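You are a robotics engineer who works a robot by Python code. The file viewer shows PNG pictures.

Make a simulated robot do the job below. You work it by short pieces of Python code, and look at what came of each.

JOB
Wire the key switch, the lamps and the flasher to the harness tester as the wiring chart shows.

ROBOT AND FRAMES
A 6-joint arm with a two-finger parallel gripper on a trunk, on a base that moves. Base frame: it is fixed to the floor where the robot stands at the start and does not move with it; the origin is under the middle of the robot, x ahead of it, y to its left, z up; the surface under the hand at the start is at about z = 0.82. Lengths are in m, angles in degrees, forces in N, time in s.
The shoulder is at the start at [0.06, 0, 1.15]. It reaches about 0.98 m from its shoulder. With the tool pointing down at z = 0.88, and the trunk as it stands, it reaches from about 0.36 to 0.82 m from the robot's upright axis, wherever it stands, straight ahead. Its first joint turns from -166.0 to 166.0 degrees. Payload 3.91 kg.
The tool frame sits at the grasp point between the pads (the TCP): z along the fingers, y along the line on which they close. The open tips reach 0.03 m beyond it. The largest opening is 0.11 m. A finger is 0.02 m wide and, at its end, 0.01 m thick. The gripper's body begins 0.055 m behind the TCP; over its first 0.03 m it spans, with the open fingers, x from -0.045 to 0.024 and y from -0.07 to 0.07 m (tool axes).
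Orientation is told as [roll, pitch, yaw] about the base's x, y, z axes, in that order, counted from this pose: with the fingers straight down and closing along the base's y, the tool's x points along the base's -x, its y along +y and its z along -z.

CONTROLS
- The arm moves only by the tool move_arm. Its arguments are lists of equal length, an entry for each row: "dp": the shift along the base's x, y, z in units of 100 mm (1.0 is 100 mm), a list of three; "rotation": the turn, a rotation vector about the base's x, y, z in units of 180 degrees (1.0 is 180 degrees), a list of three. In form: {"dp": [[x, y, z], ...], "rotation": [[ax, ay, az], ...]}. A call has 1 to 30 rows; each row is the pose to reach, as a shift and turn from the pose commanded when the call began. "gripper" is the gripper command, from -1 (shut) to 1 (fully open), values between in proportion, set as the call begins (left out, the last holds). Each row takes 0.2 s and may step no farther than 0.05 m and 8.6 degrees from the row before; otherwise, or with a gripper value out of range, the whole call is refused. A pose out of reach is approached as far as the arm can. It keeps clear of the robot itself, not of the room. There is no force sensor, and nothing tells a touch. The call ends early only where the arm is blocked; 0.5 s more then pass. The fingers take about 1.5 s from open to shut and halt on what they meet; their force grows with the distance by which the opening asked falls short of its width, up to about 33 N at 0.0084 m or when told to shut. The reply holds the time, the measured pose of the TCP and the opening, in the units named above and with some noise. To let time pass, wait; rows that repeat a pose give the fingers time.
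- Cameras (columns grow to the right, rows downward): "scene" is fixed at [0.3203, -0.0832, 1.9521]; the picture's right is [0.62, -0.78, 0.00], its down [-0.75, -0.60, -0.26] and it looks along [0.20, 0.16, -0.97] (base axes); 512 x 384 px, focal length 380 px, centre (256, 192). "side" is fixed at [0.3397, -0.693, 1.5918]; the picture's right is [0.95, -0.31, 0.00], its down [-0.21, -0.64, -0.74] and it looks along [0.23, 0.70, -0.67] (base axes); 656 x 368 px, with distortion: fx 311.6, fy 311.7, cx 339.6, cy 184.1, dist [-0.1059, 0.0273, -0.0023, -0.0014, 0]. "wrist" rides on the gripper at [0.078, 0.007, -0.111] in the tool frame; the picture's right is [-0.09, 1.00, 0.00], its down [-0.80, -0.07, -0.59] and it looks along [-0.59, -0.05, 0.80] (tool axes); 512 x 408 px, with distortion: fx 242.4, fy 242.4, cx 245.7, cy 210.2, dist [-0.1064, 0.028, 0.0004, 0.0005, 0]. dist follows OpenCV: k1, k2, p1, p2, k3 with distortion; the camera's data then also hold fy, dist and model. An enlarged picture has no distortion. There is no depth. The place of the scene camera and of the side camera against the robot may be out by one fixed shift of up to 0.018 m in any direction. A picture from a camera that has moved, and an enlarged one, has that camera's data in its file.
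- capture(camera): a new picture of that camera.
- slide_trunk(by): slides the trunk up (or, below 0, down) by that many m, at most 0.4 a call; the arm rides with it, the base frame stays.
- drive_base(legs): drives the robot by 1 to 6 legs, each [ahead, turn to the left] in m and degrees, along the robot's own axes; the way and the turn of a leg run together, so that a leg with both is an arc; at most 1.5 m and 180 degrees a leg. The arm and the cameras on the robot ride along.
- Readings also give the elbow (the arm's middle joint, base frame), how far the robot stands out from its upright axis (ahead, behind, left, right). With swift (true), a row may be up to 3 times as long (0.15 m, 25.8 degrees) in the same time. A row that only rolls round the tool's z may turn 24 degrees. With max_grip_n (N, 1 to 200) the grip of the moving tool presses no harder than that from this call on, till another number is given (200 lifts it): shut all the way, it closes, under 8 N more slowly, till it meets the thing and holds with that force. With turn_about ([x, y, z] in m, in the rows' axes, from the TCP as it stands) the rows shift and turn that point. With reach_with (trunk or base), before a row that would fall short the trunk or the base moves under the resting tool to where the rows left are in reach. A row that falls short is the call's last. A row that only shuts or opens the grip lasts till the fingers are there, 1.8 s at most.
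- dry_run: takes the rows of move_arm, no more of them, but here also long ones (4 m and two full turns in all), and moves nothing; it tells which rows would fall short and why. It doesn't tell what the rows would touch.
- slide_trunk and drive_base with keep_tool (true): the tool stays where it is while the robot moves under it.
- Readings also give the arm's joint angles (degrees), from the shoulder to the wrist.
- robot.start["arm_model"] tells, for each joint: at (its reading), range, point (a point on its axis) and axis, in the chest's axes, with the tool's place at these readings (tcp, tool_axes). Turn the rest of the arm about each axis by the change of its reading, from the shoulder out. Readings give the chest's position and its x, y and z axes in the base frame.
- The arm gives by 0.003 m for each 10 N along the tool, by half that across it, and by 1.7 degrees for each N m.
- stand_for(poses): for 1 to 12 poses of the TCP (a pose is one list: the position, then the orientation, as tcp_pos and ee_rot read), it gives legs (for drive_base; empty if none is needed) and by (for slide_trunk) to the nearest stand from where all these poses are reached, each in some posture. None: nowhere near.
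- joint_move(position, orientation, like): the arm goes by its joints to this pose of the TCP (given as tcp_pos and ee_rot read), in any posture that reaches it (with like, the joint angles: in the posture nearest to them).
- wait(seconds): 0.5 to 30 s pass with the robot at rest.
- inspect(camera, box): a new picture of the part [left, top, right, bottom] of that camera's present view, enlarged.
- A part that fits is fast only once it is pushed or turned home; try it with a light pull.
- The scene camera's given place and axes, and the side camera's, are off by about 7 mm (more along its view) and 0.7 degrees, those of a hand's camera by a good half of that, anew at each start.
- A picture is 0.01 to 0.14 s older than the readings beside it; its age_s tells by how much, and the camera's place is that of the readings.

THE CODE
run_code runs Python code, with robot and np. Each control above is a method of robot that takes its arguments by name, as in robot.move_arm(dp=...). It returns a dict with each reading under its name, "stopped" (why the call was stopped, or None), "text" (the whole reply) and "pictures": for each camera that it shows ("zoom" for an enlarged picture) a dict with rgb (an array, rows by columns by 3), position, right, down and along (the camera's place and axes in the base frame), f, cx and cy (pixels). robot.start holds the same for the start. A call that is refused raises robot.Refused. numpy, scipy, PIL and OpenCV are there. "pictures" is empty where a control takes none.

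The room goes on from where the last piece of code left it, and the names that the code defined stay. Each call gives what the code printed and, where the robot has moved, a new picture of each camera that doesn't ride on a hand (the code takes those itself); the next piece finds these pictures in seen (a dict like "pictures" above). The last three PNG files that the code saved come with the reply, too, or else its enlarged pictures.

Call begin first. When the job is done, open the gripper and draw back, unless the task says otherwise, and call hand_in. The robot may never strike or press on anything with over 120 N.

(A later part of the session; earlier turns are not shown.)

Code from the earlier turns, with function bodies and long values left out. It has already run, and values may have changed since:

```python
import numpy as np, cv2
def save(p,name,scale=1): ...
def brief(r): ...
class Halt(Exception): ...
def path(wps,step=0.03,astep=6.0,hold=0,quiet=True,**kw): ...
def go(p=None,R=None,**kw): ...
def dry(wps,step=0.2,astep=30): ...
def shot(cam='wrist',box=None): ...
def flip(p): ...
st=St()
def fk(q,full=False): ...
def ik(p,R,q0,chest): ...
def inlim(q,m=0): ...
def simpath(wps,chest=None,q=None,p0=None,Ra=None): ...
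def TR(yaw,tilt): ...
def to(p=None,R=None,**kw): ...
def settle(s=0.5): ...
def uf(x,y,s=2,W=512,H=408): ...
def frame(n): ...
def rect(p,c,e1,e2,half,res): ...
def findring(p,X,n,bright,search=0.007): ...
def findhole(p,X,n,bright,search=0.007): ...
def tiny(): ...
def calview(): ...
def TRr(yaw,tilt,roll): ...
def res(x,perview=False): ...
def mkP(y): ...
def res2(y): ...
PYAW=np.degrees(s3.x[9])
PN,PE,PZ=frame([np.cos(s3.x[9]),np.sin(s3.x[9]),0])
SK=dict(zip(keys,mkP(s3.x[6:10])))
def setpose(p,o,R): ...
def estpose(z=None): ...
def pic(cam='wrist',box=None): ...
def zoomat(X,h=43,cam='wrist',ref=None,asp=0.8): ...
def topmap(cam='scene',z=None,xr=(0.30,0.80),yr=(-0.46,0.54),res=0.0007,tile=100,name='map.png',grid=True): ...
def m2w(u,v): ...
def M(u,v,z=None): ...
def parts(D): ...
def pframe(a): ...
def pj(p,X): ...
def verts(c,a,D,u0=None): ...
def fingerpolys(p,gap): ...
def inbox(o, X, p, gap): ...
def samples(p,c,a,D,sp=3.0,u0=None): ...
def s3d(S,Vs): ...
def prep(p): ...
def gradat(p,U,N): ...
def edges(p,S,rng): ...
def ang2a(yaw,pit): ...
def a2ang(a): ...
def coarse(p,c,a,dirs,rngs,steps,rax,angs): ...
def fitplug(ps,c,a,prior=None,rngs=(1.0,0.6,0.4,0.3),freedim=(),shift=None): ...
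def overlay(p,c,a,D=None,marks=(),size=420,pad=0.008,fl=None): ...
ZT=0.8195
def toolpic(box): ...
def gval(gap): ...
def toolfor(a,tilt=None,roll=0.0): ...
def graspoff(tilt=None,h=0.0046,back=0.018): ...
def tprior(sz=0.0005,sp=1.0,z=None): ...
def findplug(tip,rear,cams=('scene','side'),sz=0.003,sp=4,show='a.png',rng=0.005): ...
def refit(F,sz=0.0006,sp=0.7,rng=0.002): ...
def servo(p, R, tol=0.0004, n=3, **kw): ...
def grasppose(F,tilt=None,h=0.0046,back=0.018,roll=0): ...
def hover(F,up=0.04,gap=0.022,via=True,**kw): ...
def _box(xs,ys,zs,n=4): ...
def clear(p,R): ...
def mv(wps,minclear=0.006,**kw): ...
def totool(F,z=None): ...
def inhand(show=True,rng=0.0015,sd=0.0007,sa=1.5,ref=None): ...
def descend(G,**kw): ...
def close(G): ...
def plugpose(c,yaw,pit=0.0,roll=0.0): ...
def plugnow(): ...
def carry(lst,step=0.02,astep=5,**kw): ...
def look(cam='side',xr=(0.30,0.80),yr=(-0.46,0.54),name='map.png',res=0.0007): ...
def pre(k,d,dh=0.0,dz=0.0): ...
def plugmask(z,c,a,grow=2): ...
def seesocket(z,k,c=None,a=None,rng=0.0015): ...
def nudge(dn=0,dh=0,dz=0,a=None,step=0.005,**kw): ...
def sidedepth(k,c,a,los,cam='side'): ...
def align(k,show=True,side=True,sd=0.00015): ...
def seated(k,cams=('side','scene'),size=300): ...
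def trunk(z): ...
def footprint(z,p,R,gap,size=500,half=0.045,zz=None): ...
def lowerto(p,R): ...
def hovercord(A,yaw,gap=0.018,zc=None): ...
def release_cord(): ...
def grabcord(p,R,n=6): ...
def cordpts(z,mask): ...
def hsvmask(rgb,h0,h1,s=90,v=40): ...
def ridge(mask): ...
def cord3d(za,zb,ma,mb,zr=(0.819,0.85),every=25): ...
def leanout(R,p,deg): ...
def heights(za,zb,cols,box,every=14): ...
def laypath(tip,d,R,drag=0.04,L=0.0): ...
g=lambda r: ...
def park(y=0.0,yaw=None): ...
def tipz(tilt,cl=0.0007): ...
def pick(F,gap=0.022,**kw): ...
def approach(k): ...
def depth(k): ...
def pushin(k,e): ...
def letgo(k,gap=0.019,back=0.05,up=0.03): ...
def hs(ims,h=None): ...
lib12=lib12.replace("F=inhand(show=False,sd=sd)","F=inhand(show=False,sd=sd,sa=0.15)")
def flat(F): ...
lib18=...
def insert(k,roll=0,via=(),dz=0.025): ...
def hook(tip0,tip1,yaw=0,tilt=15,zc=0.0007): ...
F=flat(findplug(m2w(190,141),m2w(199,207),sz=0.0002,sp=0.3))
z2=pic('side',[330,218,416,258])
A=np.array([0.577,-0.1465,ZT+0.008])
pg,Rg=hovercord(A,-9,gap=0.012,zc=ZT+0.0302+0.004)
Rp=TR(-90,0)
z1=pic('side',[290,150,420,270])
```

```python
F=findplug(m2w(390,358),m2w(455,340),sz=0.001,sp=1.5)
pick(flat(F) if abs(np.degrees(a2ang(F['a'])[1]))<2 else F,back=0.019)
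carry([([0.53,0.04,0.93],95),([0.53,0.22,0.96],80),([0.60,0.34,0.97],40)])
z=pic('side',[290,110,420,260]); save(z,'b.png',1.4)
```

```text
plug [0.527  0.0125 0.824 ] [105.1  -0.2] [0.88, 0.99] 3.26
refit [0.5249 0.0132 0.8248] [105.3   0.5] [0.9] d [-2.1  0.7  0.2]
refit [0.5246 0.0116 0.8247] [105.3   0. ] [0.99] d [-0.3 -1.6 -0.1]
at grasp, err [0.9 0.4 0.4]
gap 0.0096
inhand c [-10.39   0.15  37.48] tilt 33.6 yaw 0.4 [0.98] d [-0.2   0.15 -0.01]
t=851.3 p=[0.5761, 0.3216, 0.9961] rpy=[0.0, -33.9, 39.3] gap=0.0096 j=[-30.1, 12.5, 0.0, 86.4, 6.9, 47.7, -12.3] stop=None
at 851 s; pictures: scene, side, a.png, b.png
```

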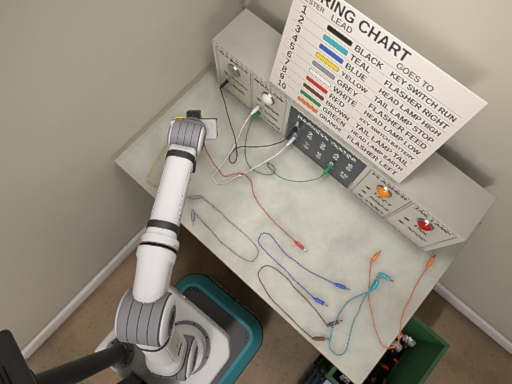

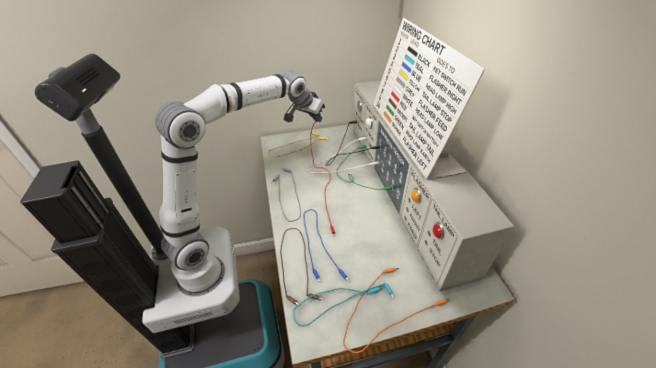

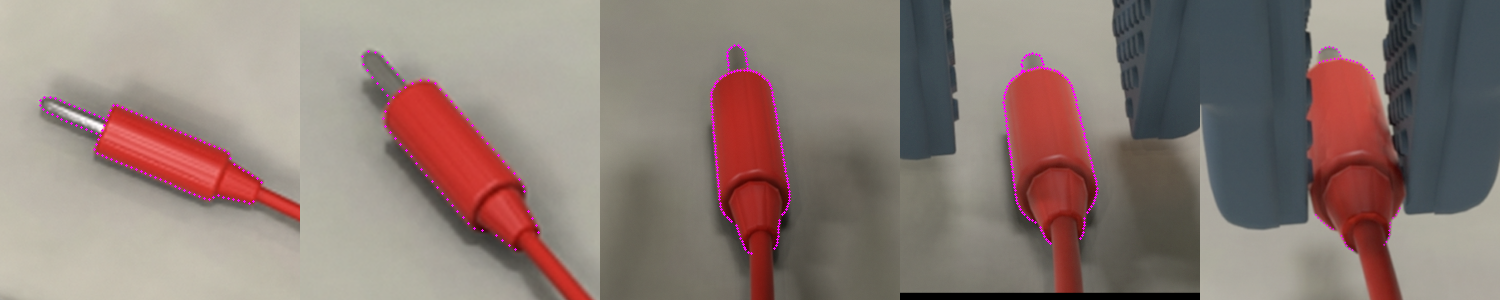

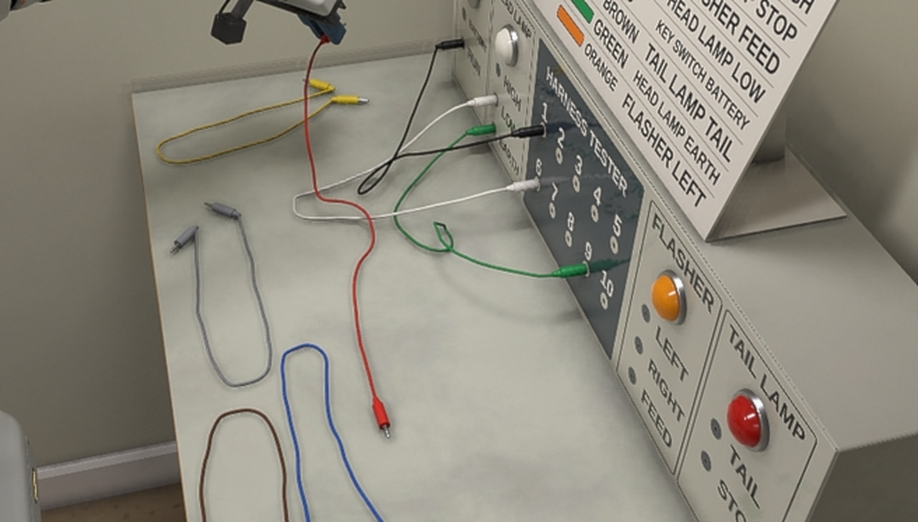

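```python
insert('BATT',roll=-4,dz=0.015)
park(0.0); look('scene')
```

```text
t=855.0 p=[0.7121, 0.3949, 0.9589] rpy=[-5.3, -33.7, -1.2] gap=0.0096 j=[-37.6, 46.9, 0.0, 36.4, -25.6, 73.9, 42.4] stop=None
inhand c [-10.26   0.17  37.53] tilt 33.4 yaw 0.5 [0.94] d [0.13 0.01 0.05]
align BATT dist 15.15  need h -0.84 z -0.49 mm; yaw err -0.1 pitch 0.3 (array([ 0.52, -0.77]), (73, 10)) side t 3.0 u 0.2 sc 4.4 x1.4
inhand c [-10.3    0.17  37.48] tilt 33.3 yaw 0.5 [0.92] d [-0.05  0.01 -0.04]
align BATT dist 3.92  need h 1.05 z 0.81 mm; yaw err 0.0 pitch 0.1 (array([ 0.06, -0.33]), (37, 13)) side t 2.5 u 0.0 sc 4.8 x1.5 used
inhand c [-11.17   0.03  38.92] tilt 33.0 yaw 0.5 [0.89] d [ 0.06 -0.05 -0.04]
align BATT dist 3.39  need h 0.23 z -0.11 mm; yaw err -0.1 pitch 0.4 (array([ 0.08, -0.21]), (39, 12)) side t 0.5 u 0.2 sc 4.9 x1.3
start [17.52 -0.03] half [11.23  2.07]
SIM FAIL False [[-37.  52.   0.  26. -24.  78.  39.]
 [-36.  52.   0.  26. -23.  77.  38.]]
Traceback (most recent call last):
  File "code90", line 2, in <module>
    insert('BATT',roll=-4,dz=0.015)
    ~~~~~~^^^^^^^^^^^^^^^^^^^^^^^^^
  File "code85", line 7, in insert
    pushin(k,e); im=letgo(k)
    ~~~~~~^^^^^
  File "code30", line 6, in nudge
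    to(p,R,step=step,**kw); settle()
    ~~^^^^^^^^^^^^^^^^^^^^
  File "code9", line 8, in to
    return mv([(st.p if p is None else np.array(p,float), st.R if R is None else R)],**kw)
Halt
at 859 s; pictures: scene, side, b.png
```

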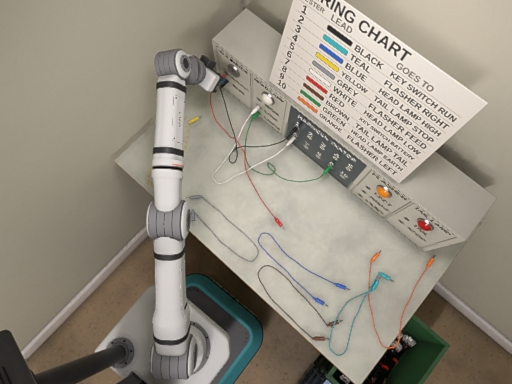

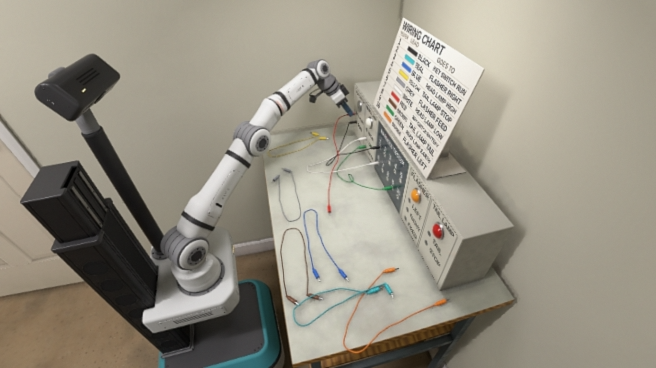

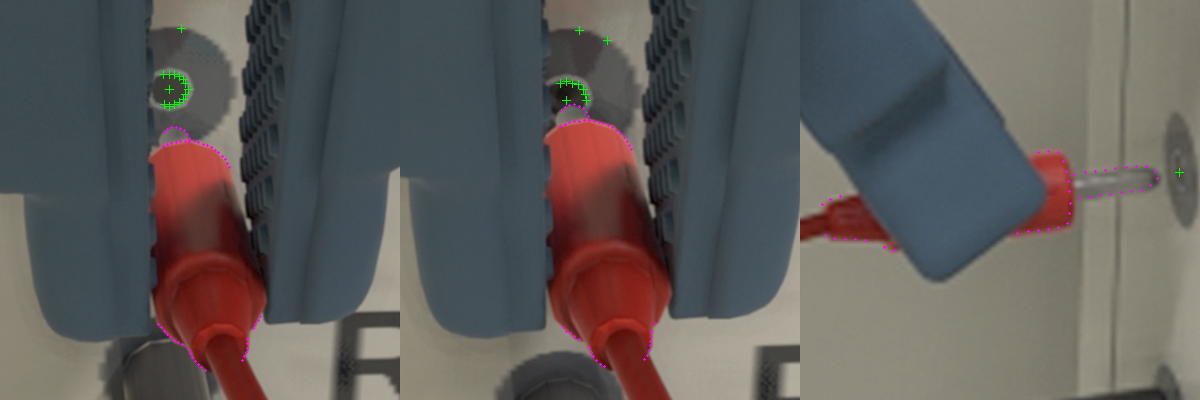

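```python
nudge(-0.012,step=0.003); nudge(-0.025)
trunk(0.98)
ok,Q=simpath([plugpose(SK['BATT']+PN*0.005,PYAW,0,-4)]); print(ok,Q[-1].round(0))
insert('BATT',roll=-4,dz=0.003)
to([0.5,0.2,1.08],TR(0,15)); trunk(0.80); park(0.0); look('scene')
```

```text
t=866.2 p=[0.6929, 0.3975, 0.9586] rpy=[-4.7, -33.4, -1.3] gap=0.0096 j=[-38.5, 45.1, 0.0, 67.4, -33.4, 48.8, 59.5] stop=None [-0.0001, 0.0007, 0.9788]
True [-36.  52.   0.  53. -29.  54.  51.]
t=867.6 p=[0.7124, 0.3926, 0.9604] rpy=[-5.2, -33.1, -1.1] gap=0.0096 j=[-37.4, 47.5, 0.0, 62.4, -31.7, 50.8, 56.2] stop=None
inhand c [-11.16   0.05  38.89] tilt 32.8 yaw 0.4 [0.82] d [ 0.02  0.02 -0.04]
align BATT dist 12.86  need h 1.22 z 0.13 mm; yaw err -0.1 pitch 0.3 (array([ 0.5 , -0.34]), (40, 14)) side t 0.9 u 0.2 sc 4.5 x1.4 used
inhand c [-11.54  -0.03  39.35] tilt 32.6 yaw 0.4 [0.78] d [-0.05 -0.04 -0.07]
align BATT dist 7.27  need h 0.67 z -1.10 mm; yaw err -0.2 pitch 0.5 (array([ 0.46, -0.04]), (38, 10)) side t -0.0 u 0.2 sc 4.7 x1.4 used
inhand c [-11.51  -0.07  39.34] tilt 32.5 yaw 0.3 [0.8] d [ 0.03 -0.04 -0.01]
align BATT dist 3.29  need h 0.09 z 0.27 mm; yaw err -0.3 pitch 0.4 (array([0.34, 0.07]), (45, 15)) side t 0.2 u 0.0 sc 5.0 x1.4 used
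start [17.48  0.19] half [10.03  0.97]
push [-0.6   2.76]
push [-0.68  4.05]
light pull [0.33 0.59]
seat BATT [('side', -0.3, 2.2), ('scene', 0.1, 2.3)]
t=886.1 p=[0.4987, 0.2002, 1.0802] rpy=[-0.1, -15.1, 0.1] gap=0.0183 j=[-27.3, 4.9, 0.0, 78.4, -6.9, 83.3, 27.2] stop=None [-0.0, 0.001, 0.8015]
at 889 s; pictures: scene, side, c.png, b.png, map.png
```

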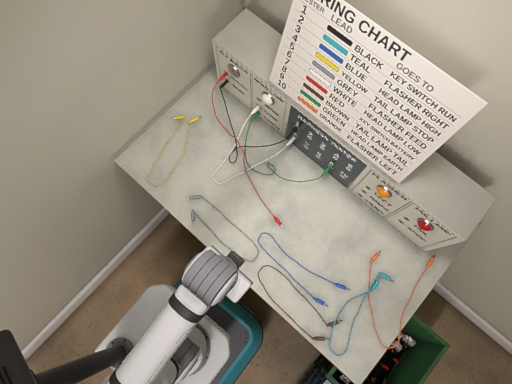

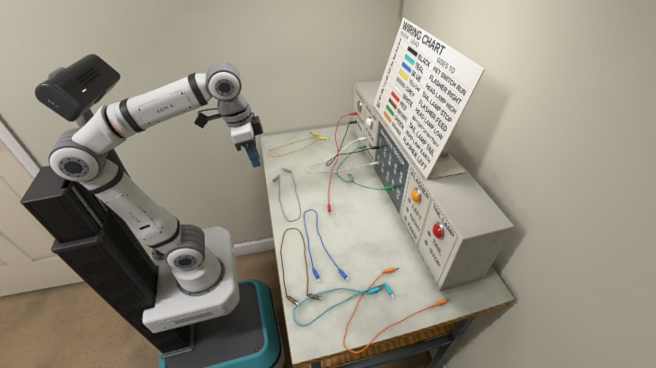

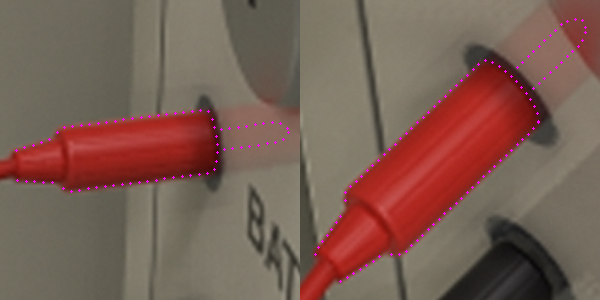

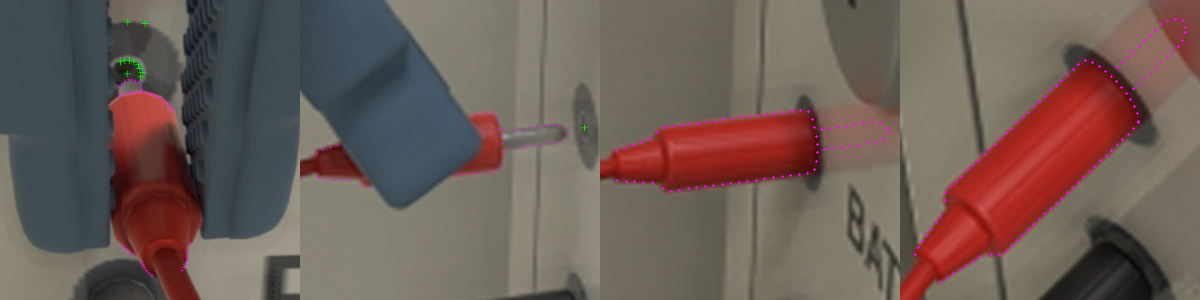

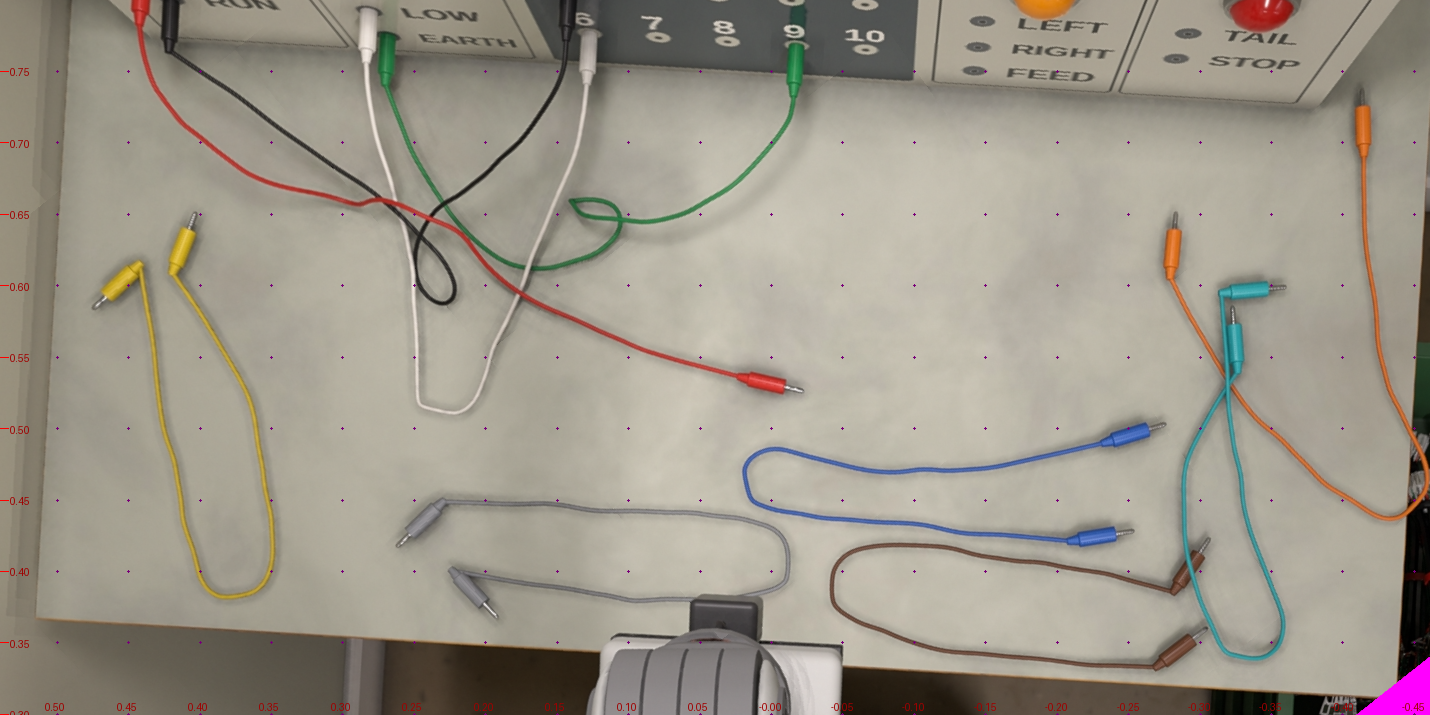

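```python
def getplug(tip,rear,gap=0.022,back=0.019,**kw):
    F=findplug(tip,rear,sz=0.001,sp=1.5); mid=F['c']-0.013*F['a']
    if abs(np.degrees(a2ang(F['a'])[1]))<2.2 and mid[2]<0.8258: F=flat(F)
    pick(F,gap=gap,back=back,**kw)
getplug(M(803,391),M(738,376))
insert('7',via=[([0.545,0.01,0.93],-85),([0.63,0.06,0.935],-20)],dz=0.015)
park(0.0); look('scene')
```

```text
plug [ 0.5294 -0.0092  0.8238] [-102.6   -0.3] [0.81, 0.82] 4.7
refit [ 0.5288 -0.0077  0.8247] [-102.9    0.2] [0.96] d [-0.7  1.5  0.1]
refit [ 0.5288 -0.0082  0.8248] [-102.8    0.4] [0.95] d [ 0.  -0.6  0.1]
at grasp, err [0.7 0.8 0.2]
gap 0.0096
inhand c [-8.97 -0.01 37.28] tilt 33.3 yaw 0.0 [0.94] d [ 0.2  -0.01  0.18]
t=905.7 p=[0.6963, 0.0732, 0.906] rpy=[0.2, -33.4, -3.7] gap=0.0096 j=[-8.7, 19.5, 0.0, 90.2, -10.8, 38.1, 18.9] stop=None
inhand c [-8.92 -0.   37.25] tilt 33.0 yaw -0.1 [0.74] d [ 0.05  0.01 -0.03]
align 7 dist 13.17  need h 1.39 z -1.26 mm; yaw err -0.4 pitch 0.3 (array([ 0.86, -0.14]), (47, 34)) side t 1.6 u 0.0 sc 4.5 x1.3
inhand c [-8.95 -0.03 37.17] tilt 32.7 yaw -0.1 [0.81] d [-0.04 -0.02 -0.08]
align 7 dist 7.04  need h 0.14 z -0.41 mm; yaw err 0.4 pitch 0.1 (array([ 0.71, -0.09]), (41, 20)) side t 1.6 u 0.2 sc 4.5 x1.3
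inhand c [-8.9  -0.07 37.22] tilt 32.9 yaw -0.2 [0.9] d [ 0.06 -0.05  0.05]
align 7 dist 3.78  need h 0.22 z -0.17 mm; yaw err 0.3 pitch -0.1 (array([ 0.9, -0.6]), (37, 20)) side t 1.9 u 0.2 sc 4.6 x1.3
start [17.91 -0.17] half [9.32 0.08]
push [0.96 3.29]
push [1.15 4.95]
push [1.13 6.32]
push [0.64 7.15]
light pull [ 0.69 -0.34]
seat 7 [('side', -0.2, 2.3), ('scene', 0.1, 2.4)]
at 923 s; pictures: scene, side, c.png, b.png, map.png
```

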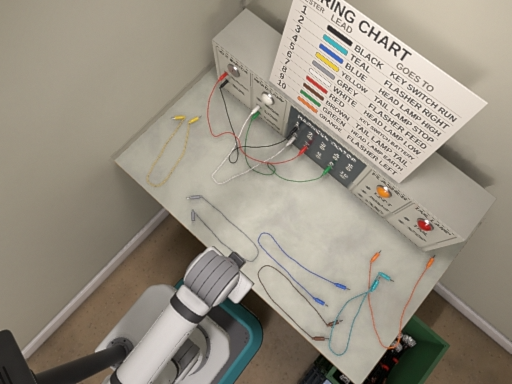

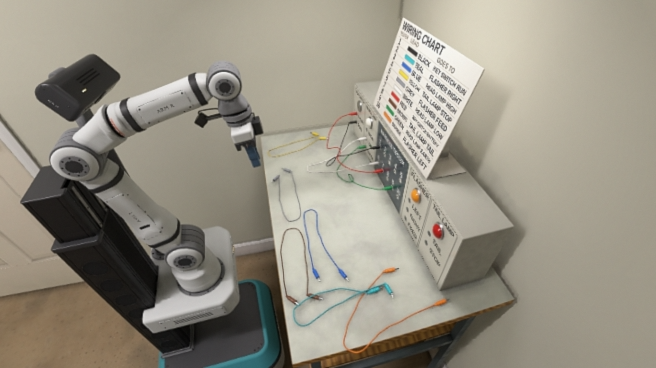

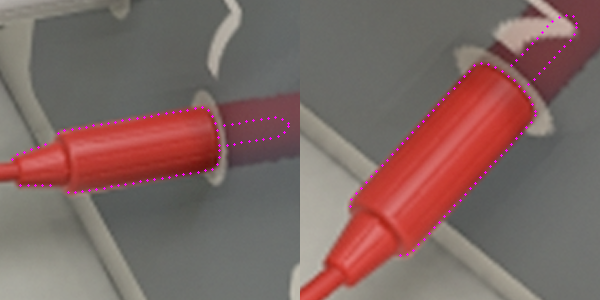

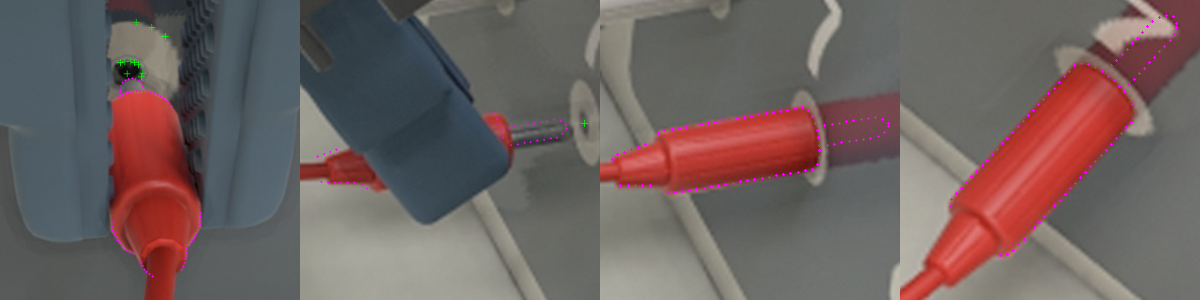

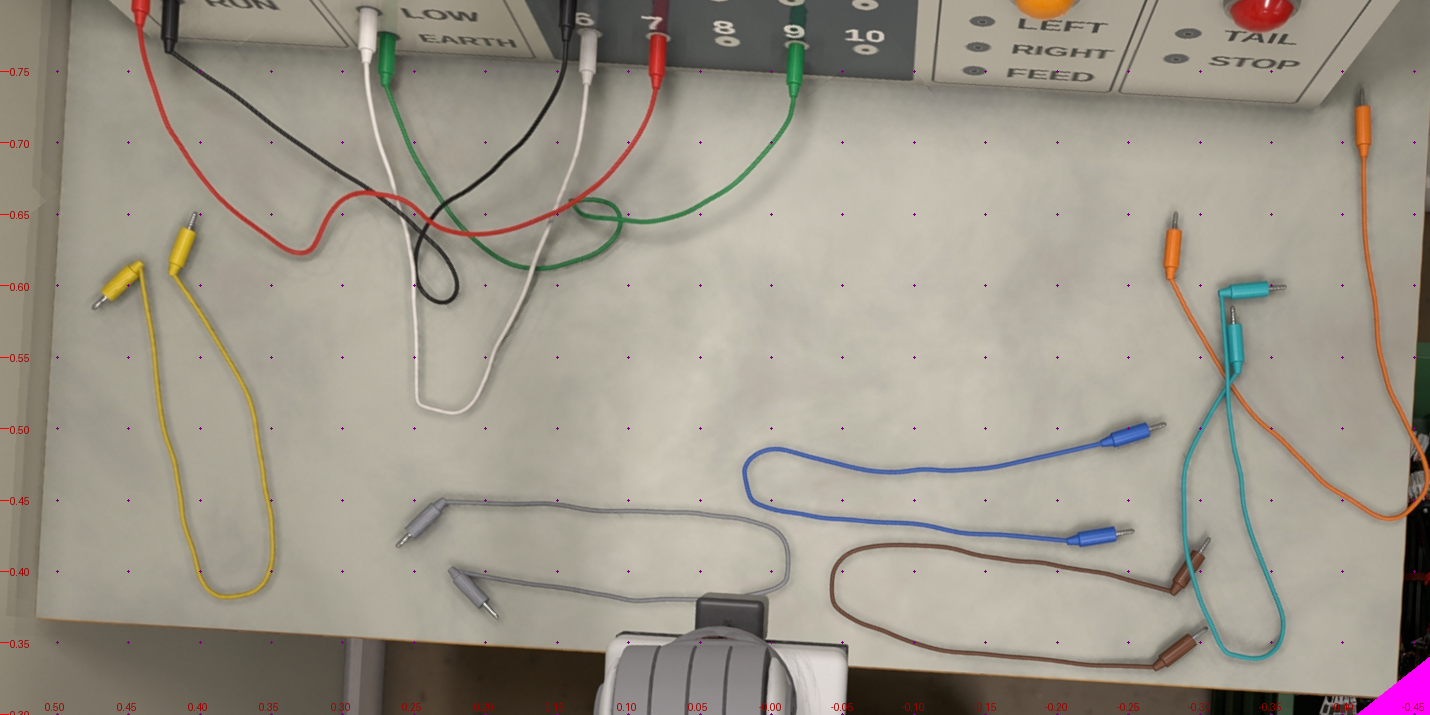

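```python
lib12=lib12.replace("D[3]>1.35","D[3]>1.22"); exec(lib12)
lib18=lib18.replace("if d[0]<0.9 and d[1]-d0[1]>3.2: break\n        if d[1]-d0[1]>7: break","if d[0]<1.0 and d[1]-d0[1]>3.8: break\n        if d[1]-d0[1]>5.5: break").replace("    to(gripper=-1,hold=3,max_grip_n=200)","    st.plug=(st.plug[0]+0.001*np.array([-0.51,0,0.86]),st.plug[1])\n    to(gripper=-1,hold=3,max_grip_n=200)"); exec(lib18)
getplug(M(397,546),M(443,500))
carry([([0.45,0.24,0.96],110),([0.52,0.12,0.98],30),([0.60,-0.06,0.95],-25)])
z=pic('side',[260,150,420,280]); save(z,'c.png',1.2)
```

```text
plug [0.4269 0.2524 0.8244] [134.4   0. ] [0.87, 0.91] 3.24
refit [0.4267 0.2528 0.8247] [134.1   0.2] [0.72] d [-0.2  0.5  0.1]
refit [0.4269 0.2528 0.8246] [133.7  -0.1] [0.74] d [ 0.2  0.  -0.1]
at grasp, err [-0.2  0.1 -0.3]
gap 0.0093
inhand c [-10.72  -0.06  38.71] tilt 32.8 yaw 0.1 [0.82] d [-0.46 -0.06 -0.3 ]
t=945.5 p=[0.5733, -0.0476, 0.9745] rpy=[0.1, -32.8, -25.3] gap=0.0093 j=[0.1, 1.1, 0.0, 103.0, -18.4, 47.1, 34.4] stop=None
at 946 s; pictures: scene, side, a.png, c.png
```

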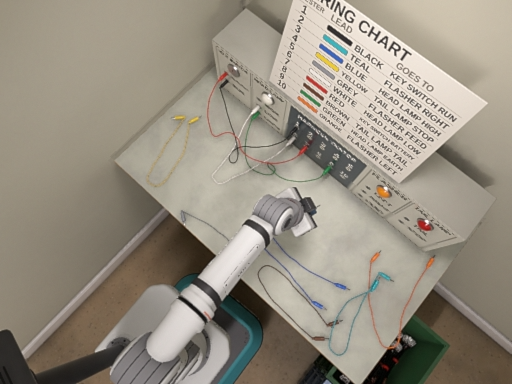

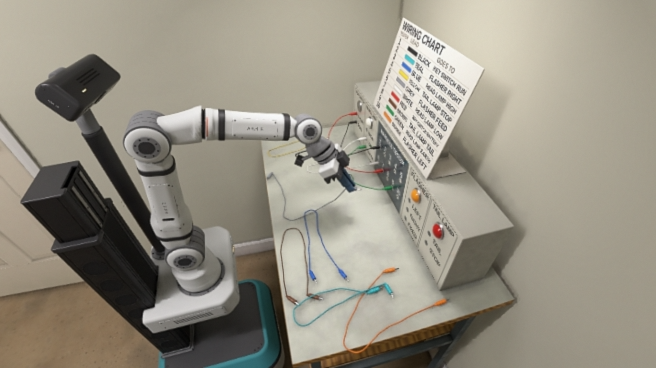

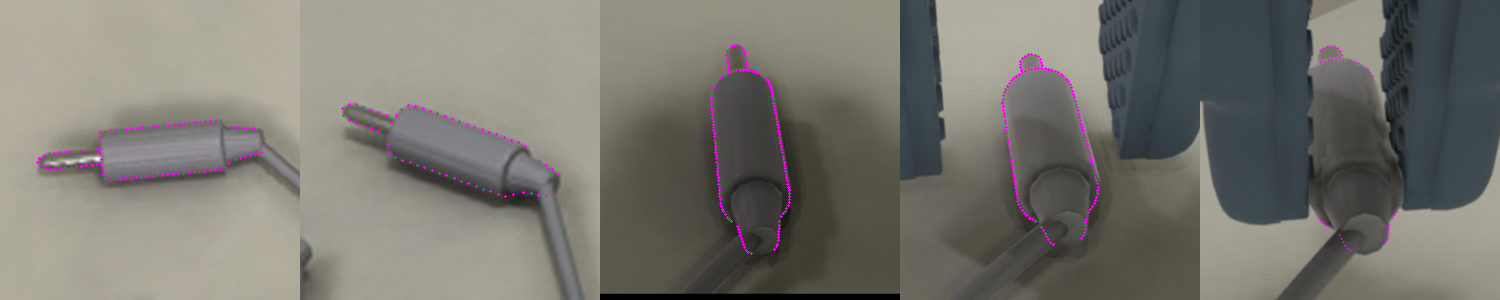

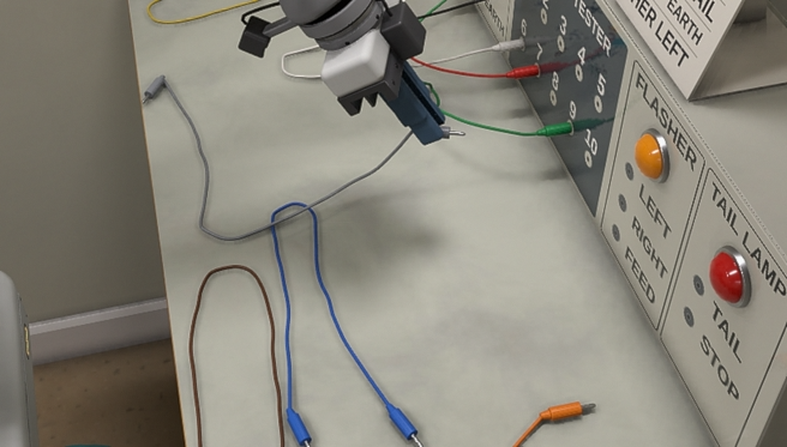

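```python
insert('FEED',via=[([0.66,-0.13,0.90],-10)],dz=0.01)
park(0.0); look('scene')
```

```text
t=948.8 p=[0.6819, -0.1355, 0.881] rpy=[0.0, -33.0, -3.5] gap=0.0093 j=[14.3, 19.9, 0.0, 93.5, 10.3, 34.4, -17.5] stop=None
inhand c [-10.83  -0.2   38.62] tilt 32.8 yaw 0.1 [0.68] d [-0.11 -0.15 -0.08]
align FEED dist 12.80  need h 0.15 z -0.53 mm; yaw err -0.1 pitch 0.2 (array([0.37, 0.13]), (62, 23)) side t 0.3 u 0.2 sc 2.9 x2.2 used
inhand c [-10.92  -0.19  38.79] tilt 32.7 yaw 0.1 [0.74] d [ 0.02  0.02 -0.01]
align FEED dist 6.96  need h 0.80 z -0.79 mm; yaw err -0.1 pitch -0.1 (array([ 0.12, -0.56]), (40, 21)) 
inhand c [-10.95  -0.2   38.77] tilt 32.7 yaw 0.2 [0.7] d [-0.02 -0.01 -0.02]
align FEED dist 3.13  need h -0.48 z 1.12 mm; yaw err 0.0 pitch 0.1 (array([ 0.48, -0.26]), (59, 16)) side t 0.1 u 0.2 sc 4.4 x2.5 used
inhand c [-10.99  -0.21  38.82] tilt 32.7 yaw 0.2 [0.68] d [-0.   -0.01 -0.01]
align FEED dist 3.19  need h 0.88 z 0.35 mm; yaw err -0.1 pitch -0.0 (array([0.32, 0.3 ]), (36, 16)) side t -0.3 u 0.4 sc 4.0 x2.5 used
inhand c [-10.85  -0.16  38.66] tilt 32.7 yaw 0.2 [0.63] d [0.02 0.04 0.02]
align FEED dist 3.66  need h 0.11 z -0.37 mm; yaw err -0.1 pitch -0.2 (array([ 0.64, -0.54]), (37, 15)) side t 0.4 u 0.4 sc 4.4 x2.6 used
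start [17.9   0.64] half [8.72 0.11]
push [-0.15  2.2 ]
push [0.27 4.08]
push [0.01 5.21]
light pull [-0.    0.18]
seat FEED [('side', -1.4, 1.0), ('scene', -1.3, 1.0)]
at 973 s; pictures: scene, side, c.png, b.png, map.png
```

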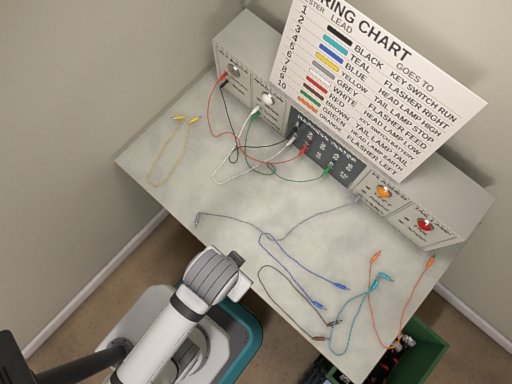

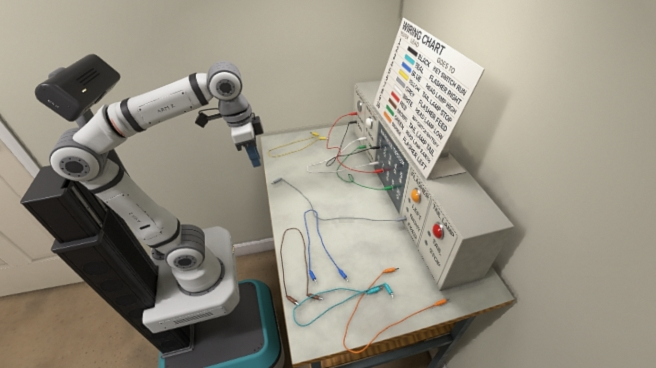

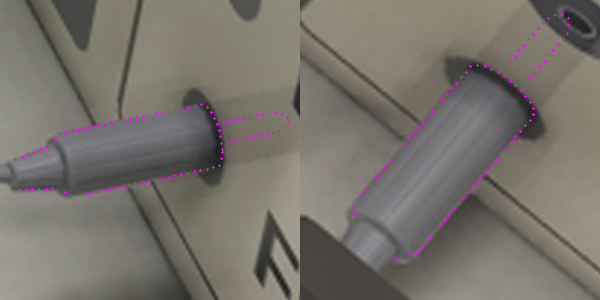

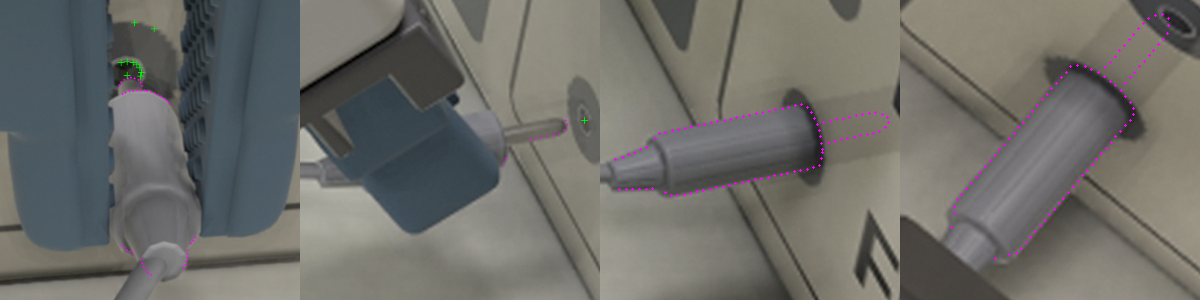

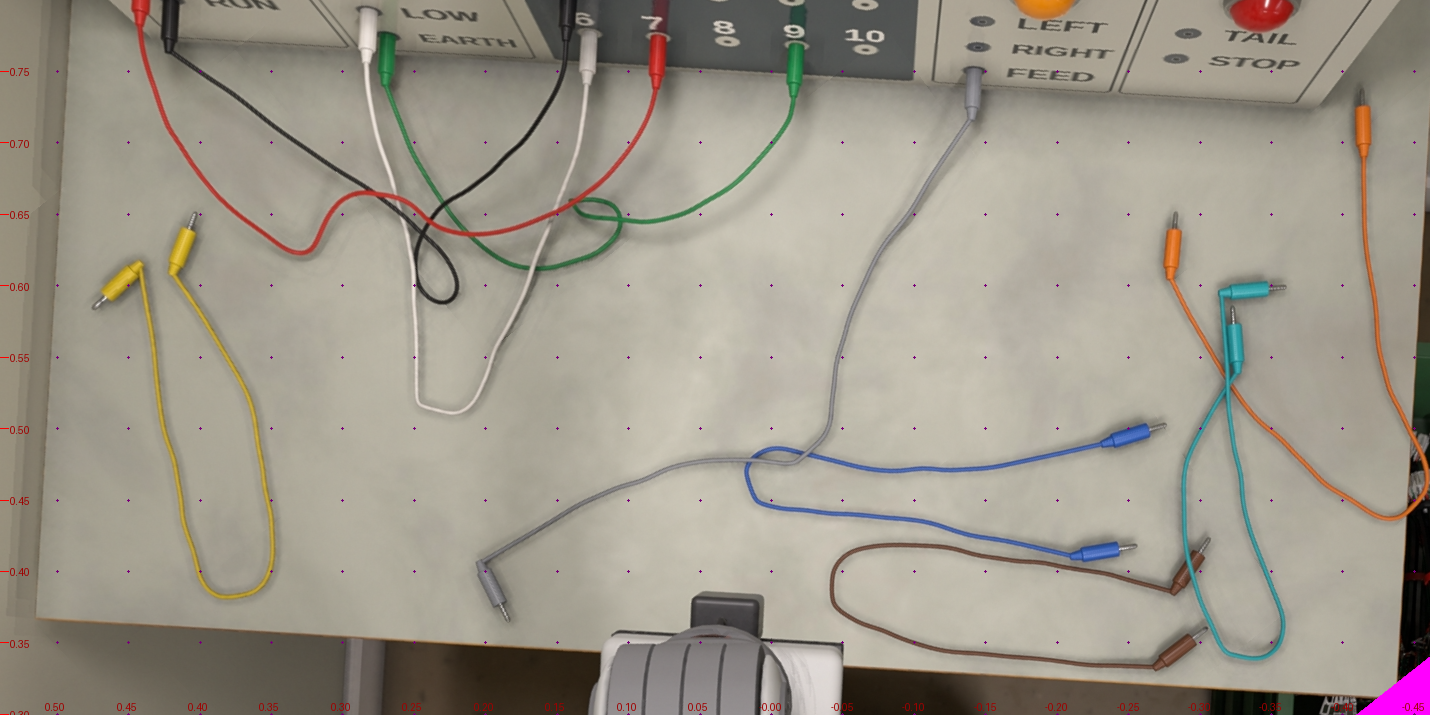

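```python
hook((0.574,-0.349),(0.618,-0.347),tilt=0)
park(0.0); look('scene',xr=(0.3,0.76),yr=(-0.47,-0.1),res=0.0005)
```

```text
[0.0925 0.0936 0.0839 0.813 ]
lowered, err [-0.5 -0.1  0.4]
SIM FAIL False [[ 32.  40.   0.  52.   0.  88. -32.]
 [ 32.  40.   0.  47.  -0.  93. -32.]
 [ 32.  41.   0.  40.  -0.  99. -32.]
 [ 32.  44.   0.  30.  -0. 106. -32.]
 [ 32.  45.   0.  26.  -0. 110. -32.]
 [ 31.  39.   0.  35.   0. 106. -31.]
 [ 30.  32.   0.  47.   0. 101. -30.]
 [ 30.  26.   0.  55.   1.  98. -29.]
 [ 29.  21.   0.  62.   1.  95. -28.]
 [ 27.  16.   0.  68.   1.  94. -26.]
 [ 26.  12.   0.  73.   1.  92. -25.]
 [ 25.   8.   0.  77.   1.  91. -23.]
 [ 23.   4.   0.  81.   1.  91. -22.]
 [ 22.   0.   0.  85.   1.  90. -20.]
 [ 20.  -3.   0.  88.   1.  90. -18.]
 [ 17.  -7.   0.  91.   1.  91. -15.]
 [ 15. -10.   0.  93.   1.  91. -12.]
 [ 12. -13.   0.  95.   1.  92.  -9.]
 [  8. -16.   0.  97.   1.  92.  -5.]
 [  4. -19.   0.  98.   0.  93.  -1.]
 [ -1. -22.   0.  99.  -1.  94.   4.]]
Traceback (most recent call last):
  File "code95", line 3, in <module>
    park(0.0); look('scene',xr=(0.3,0.76),yr=(-0.47,-0.1),res=0.0005)
    ~~~~^^^^^
  File "code71", line 6, in park
    mv([([*st.p[:2],max(st.p[2],1.02)],st.R),([0.27 if hi else 0.33,y,1.15 if hi else 1.10],TR(PYAW if yaw is None else yaw,0 if hi else 8))],step=0.04,astep=8); settle()
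    ~~^^^^^^^^^^^^^^^^^^^^^^^^^^^^^^^^^^^^^^^^^^^^^^^^^^^^^^^^^^^^^^^^^^^^^^^^^^^^^^^^^^^^^^^^^^^^^^^^^^^^^^^^^^^^^^^^^^^^^^^^^^^^^^^^^^^^^^^^^^^^^^^^^^^^^^^^^^
Halt
at 984 s; pictures: scene, side
```

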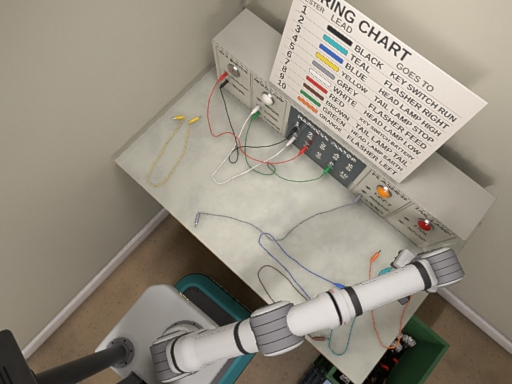

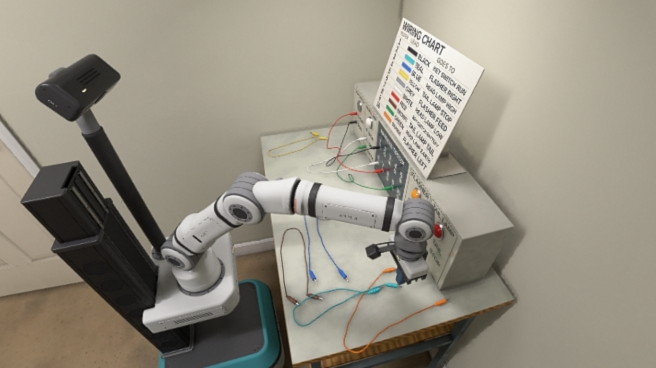

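```python
to([0.55,-0.30,0.97],st.R); park(0.0); look('scene',xr=(0.3,0.76),yr=(-0.47,-0.1),res=0.0005)
```

```text
at 989 s; pictures: scene, side, map.png
```

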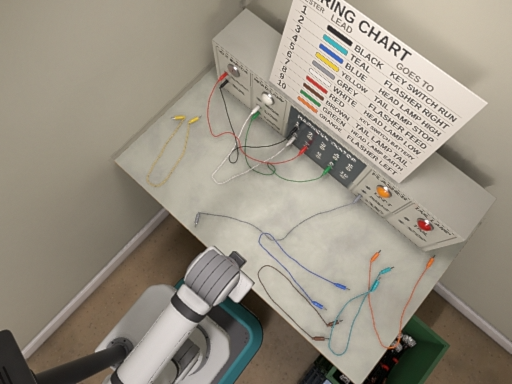

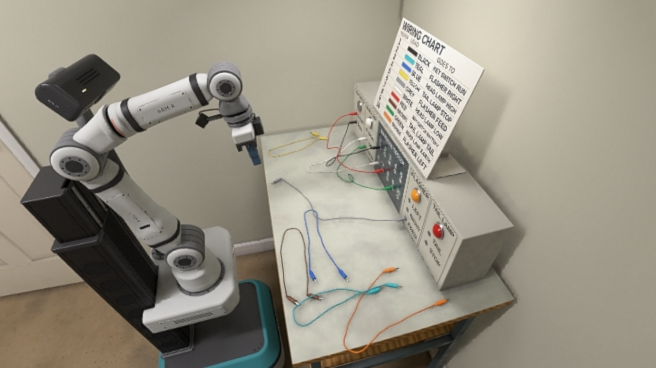

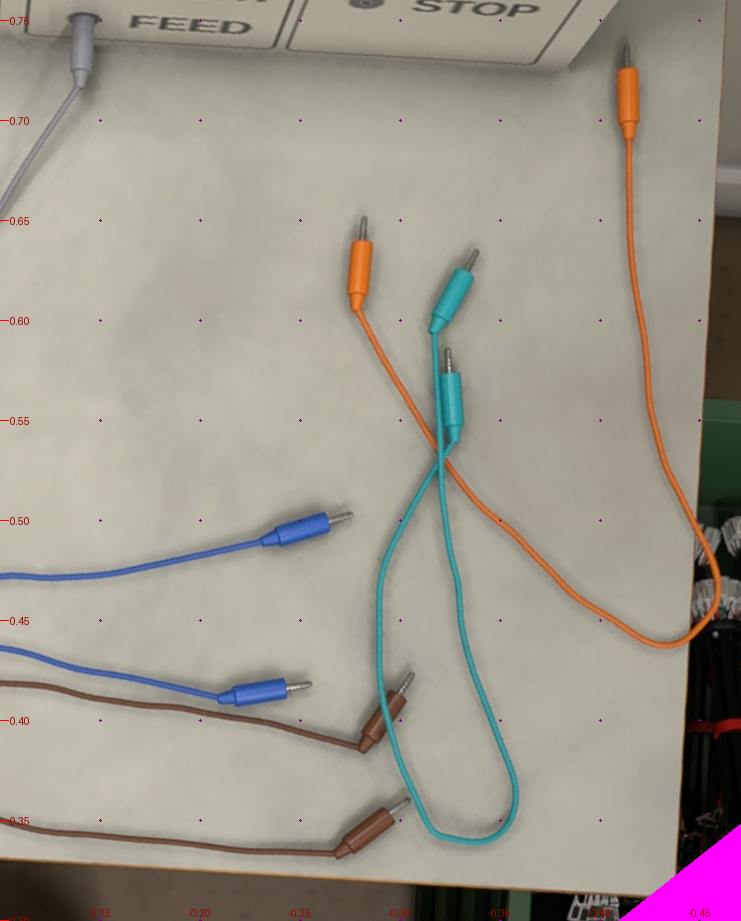

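```python
getplug(m2w(477,250),m2w(433,332),gap=0.018)
insert('RIGHT',roll=-8,via=[([0.62,-0.31,0.98],-10),([0.63,-0.2,0.98],10)],dz=0.015)
park(0.0); look('scene')
```

```text
plug [ 0.623  -0.3324  0.8245] [-28.5   0.1] [0.91, 0.9] 4.28
refit [ 0.6222 -0.3318  0.8247] [-28.7   0.2] [0.83] d [-0.9  0.5  0.1]
refit [ 0.6218 -0.3325  0.8247] [-28.7   0.2] [0.82] d [-0.4 -0.6  0. ]
at grasp, err [ 0.4 -0.5 -0.3]
gap 0.0095
inhand c [-10.07   0.01  39.39] tilt 33.0 yaw 0.2 [0.89] d [0.29 0.01 0.14]
t=1006.8 p=[0.68, -0.1351, 0.9218] rpy=[-9.5, -32.4, 2.0] gap=0.0095 j=[11.5, 17.8, 0.0, 90.4, -3.6, 38.2, -8.4] stop=None
inhand c [-10.05   0.    39.34] tilt 32.8 yaw 0.1 [0.8] d [ 0.02 -0.01 -0.04]
align RIGHT dist 13.64  need h 1.17 z 0.07 mm; yaw err 0.2 pitch 0.0 (array([-0.27, -0.02]), (47, 34)) side t 0.9 u 0.0 sc 5.3 x1.8 used
inhand c [-10.4   -0.06  39.81] tilt 32.5 yaw 0.1 [0.89] d [-0.02 -0.03 -0.07]
align RIGHT dist 5.26  need h 1.00 z -0.53 mm; yaw err -0.3 pitch 0.3 (array([-0.21, -0.18]), (37, 22)) side t 0.1 u 0.2 sc 5.3 x1.8 used
inhand c [-10.44  -0.07  39.83] tilt 32.4 yaw 0.1 [0.83] d [-0.01 -0.   -0.04]
align RIGHT dist 2.92  need h -0.98 z -0.26 mm; yaw err -0.4 pitch 0.4 (array([0.05, 0.32]), (57, 16)) side t -0.1 u 0.2 sc 5.3 x1.8 used
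inhand c [-10.41  -0.07  39.75] tilt 32.3 yaw 0.1 [0.85] d [-0.01 -0.01 -0.02]
align RIGHT dist 2.86  need h 0.38 z -0.08 mm; yaw err -0.3 pitch 0.5 (array([0.11, 0.23]), (39, 15)) side t -0.4 u 0.4 sc 5.2 x1.8 used
start [16.88 -1.83] half [10.55 -0.27]
push [1.21 3.25]
push [1.03 4.46]
light pull [ 0.81 -2.36]
seat RIGHT [('side', 0.1, 1.6), ('scene', 0.5, 1.7)]
at 1023 s; pictures: scene, side, c.png, b.png, map.png
```

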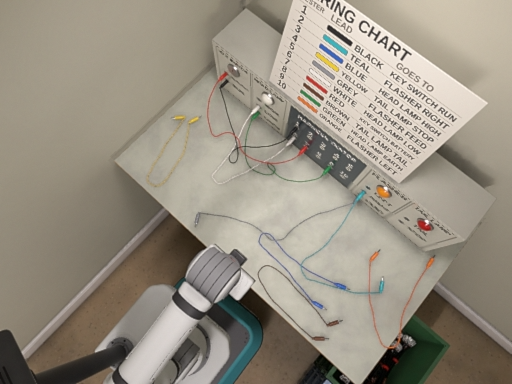

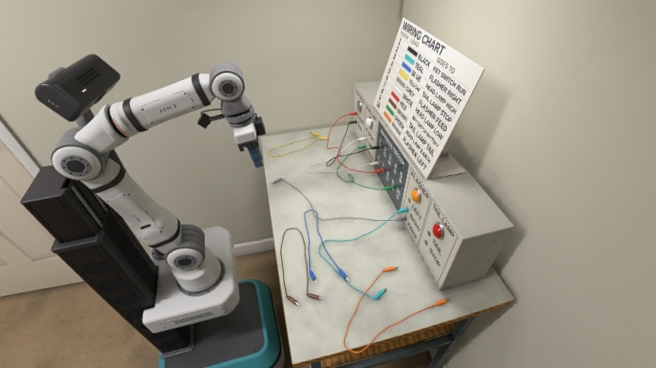

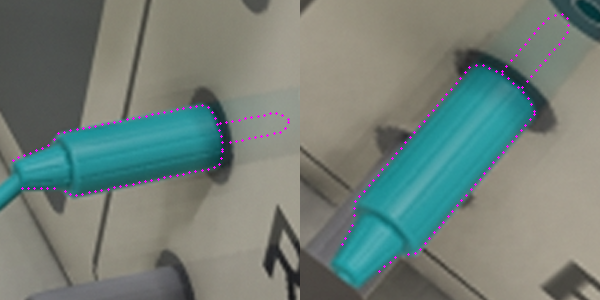

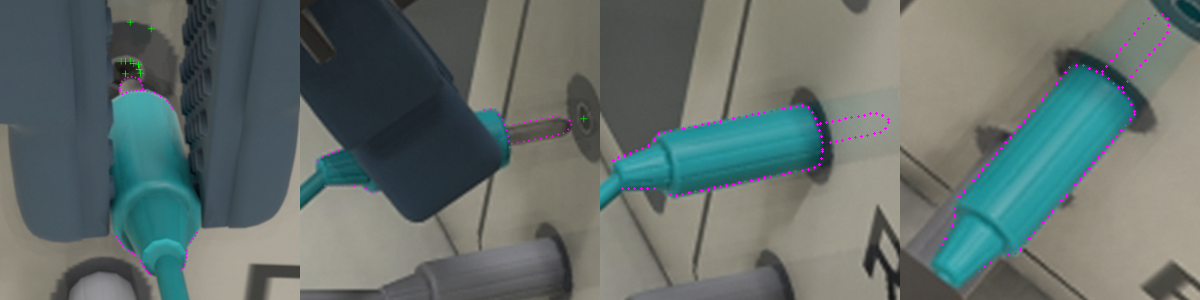

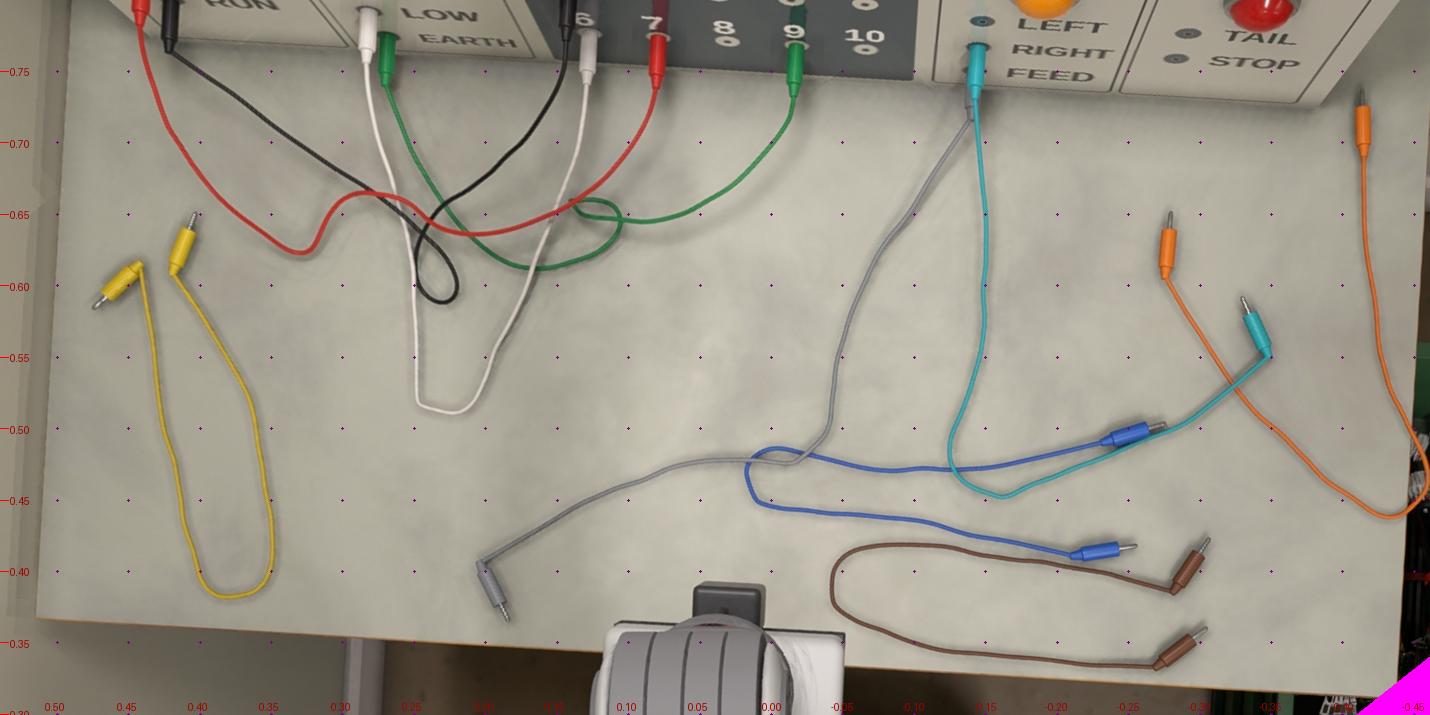

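```python
getplug(M(1242,297),M(1270,358))
insert('2',via=[([0.57,-0.30,0.98],25),([0.56,-0.10,1.02],45),([0.62,0.06,1.0],15)],dz=0.02)
park(0.0); look('scene')
```

```text
plug [ 0.5802 -0.3345  0.8246] [24.5 -0.1] [0.93, 0.78] 4.43
refit [ 0.5797 -0.3338  0.8248] [24.6  0.5] [0.71] d [-0.5  0.7  0.2]
refit [ 0.5797 -0.3342  0.8248] [24.5  0.6] [0.79] d [-0.  -0.4  0.1]
at grasp, err [-0.9 -0.5  0.2]
gap 0.0094
inhand c [-8.31 -0.09 38.51] tilt 33.5 yaw 0.1 [0.9] d [ 0.98 -0.09  0.59]
t=1042.4 p=[0.6959, 0.0728, 0.9754] rpy=[-0.1, -33.6, -3.3] gap=0.0094 j=[-8.7, 17.7, 0.0, 81.9, -8.9, 47.8, 16.0] stop=None
inhand c [-8.3  -0.16 38.44] tilt 33.2 yaw 0.1 [0.62] d [ 0.01 -0.07 -0.08]
align 2 dist 12.80  need h 1.89 z 0.10 mm; yaw err 0.1 pitch 0.3 (array([ 0.44, -0.06]), (37, 31)) side t 0.6 u 0.0 sc 4.4 x1.5 used
inhand c [-8.53 -0.17 38.69] tilt 32.7 yaw 0.1 [0.75] d [-0.01  0.01 -0.1 ]
align 2 dist 7.27  need h 0.19 z -0.40 mm; yaw err 0.2 pitch 0.6 (array([0.36, 0.16]), (52, 18)) side t 0.2 u 0.2 sc 4.2 x1.5 used
inhand c [-8.6  -0.16 38.76] tilt 32.5 yaw 0.1 [0.68] d [ 0.    0.02 -0.05]
align 2 dist 2.45  need h -0.54 z 0.31 mm; yaw err 0.1 pitch 0.6 (array([ 0.43, -0.28]), (48, 8)) side t 0.5 u 0.0 sc 4.0 x1.4 used
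start [16.72 -0.68] half [ 9.51 -0.53]
push [0.37 2.32]
push [-0.8   2.57]
push [-0.82  3.81]
light pull [-0.06 -0.23]
seat 2 [('side', -0.3, 1.6), ('scene', 0.0, 1.6)]
at 1059 s; pictures: scene, side, c.png, b.png, map.png
```

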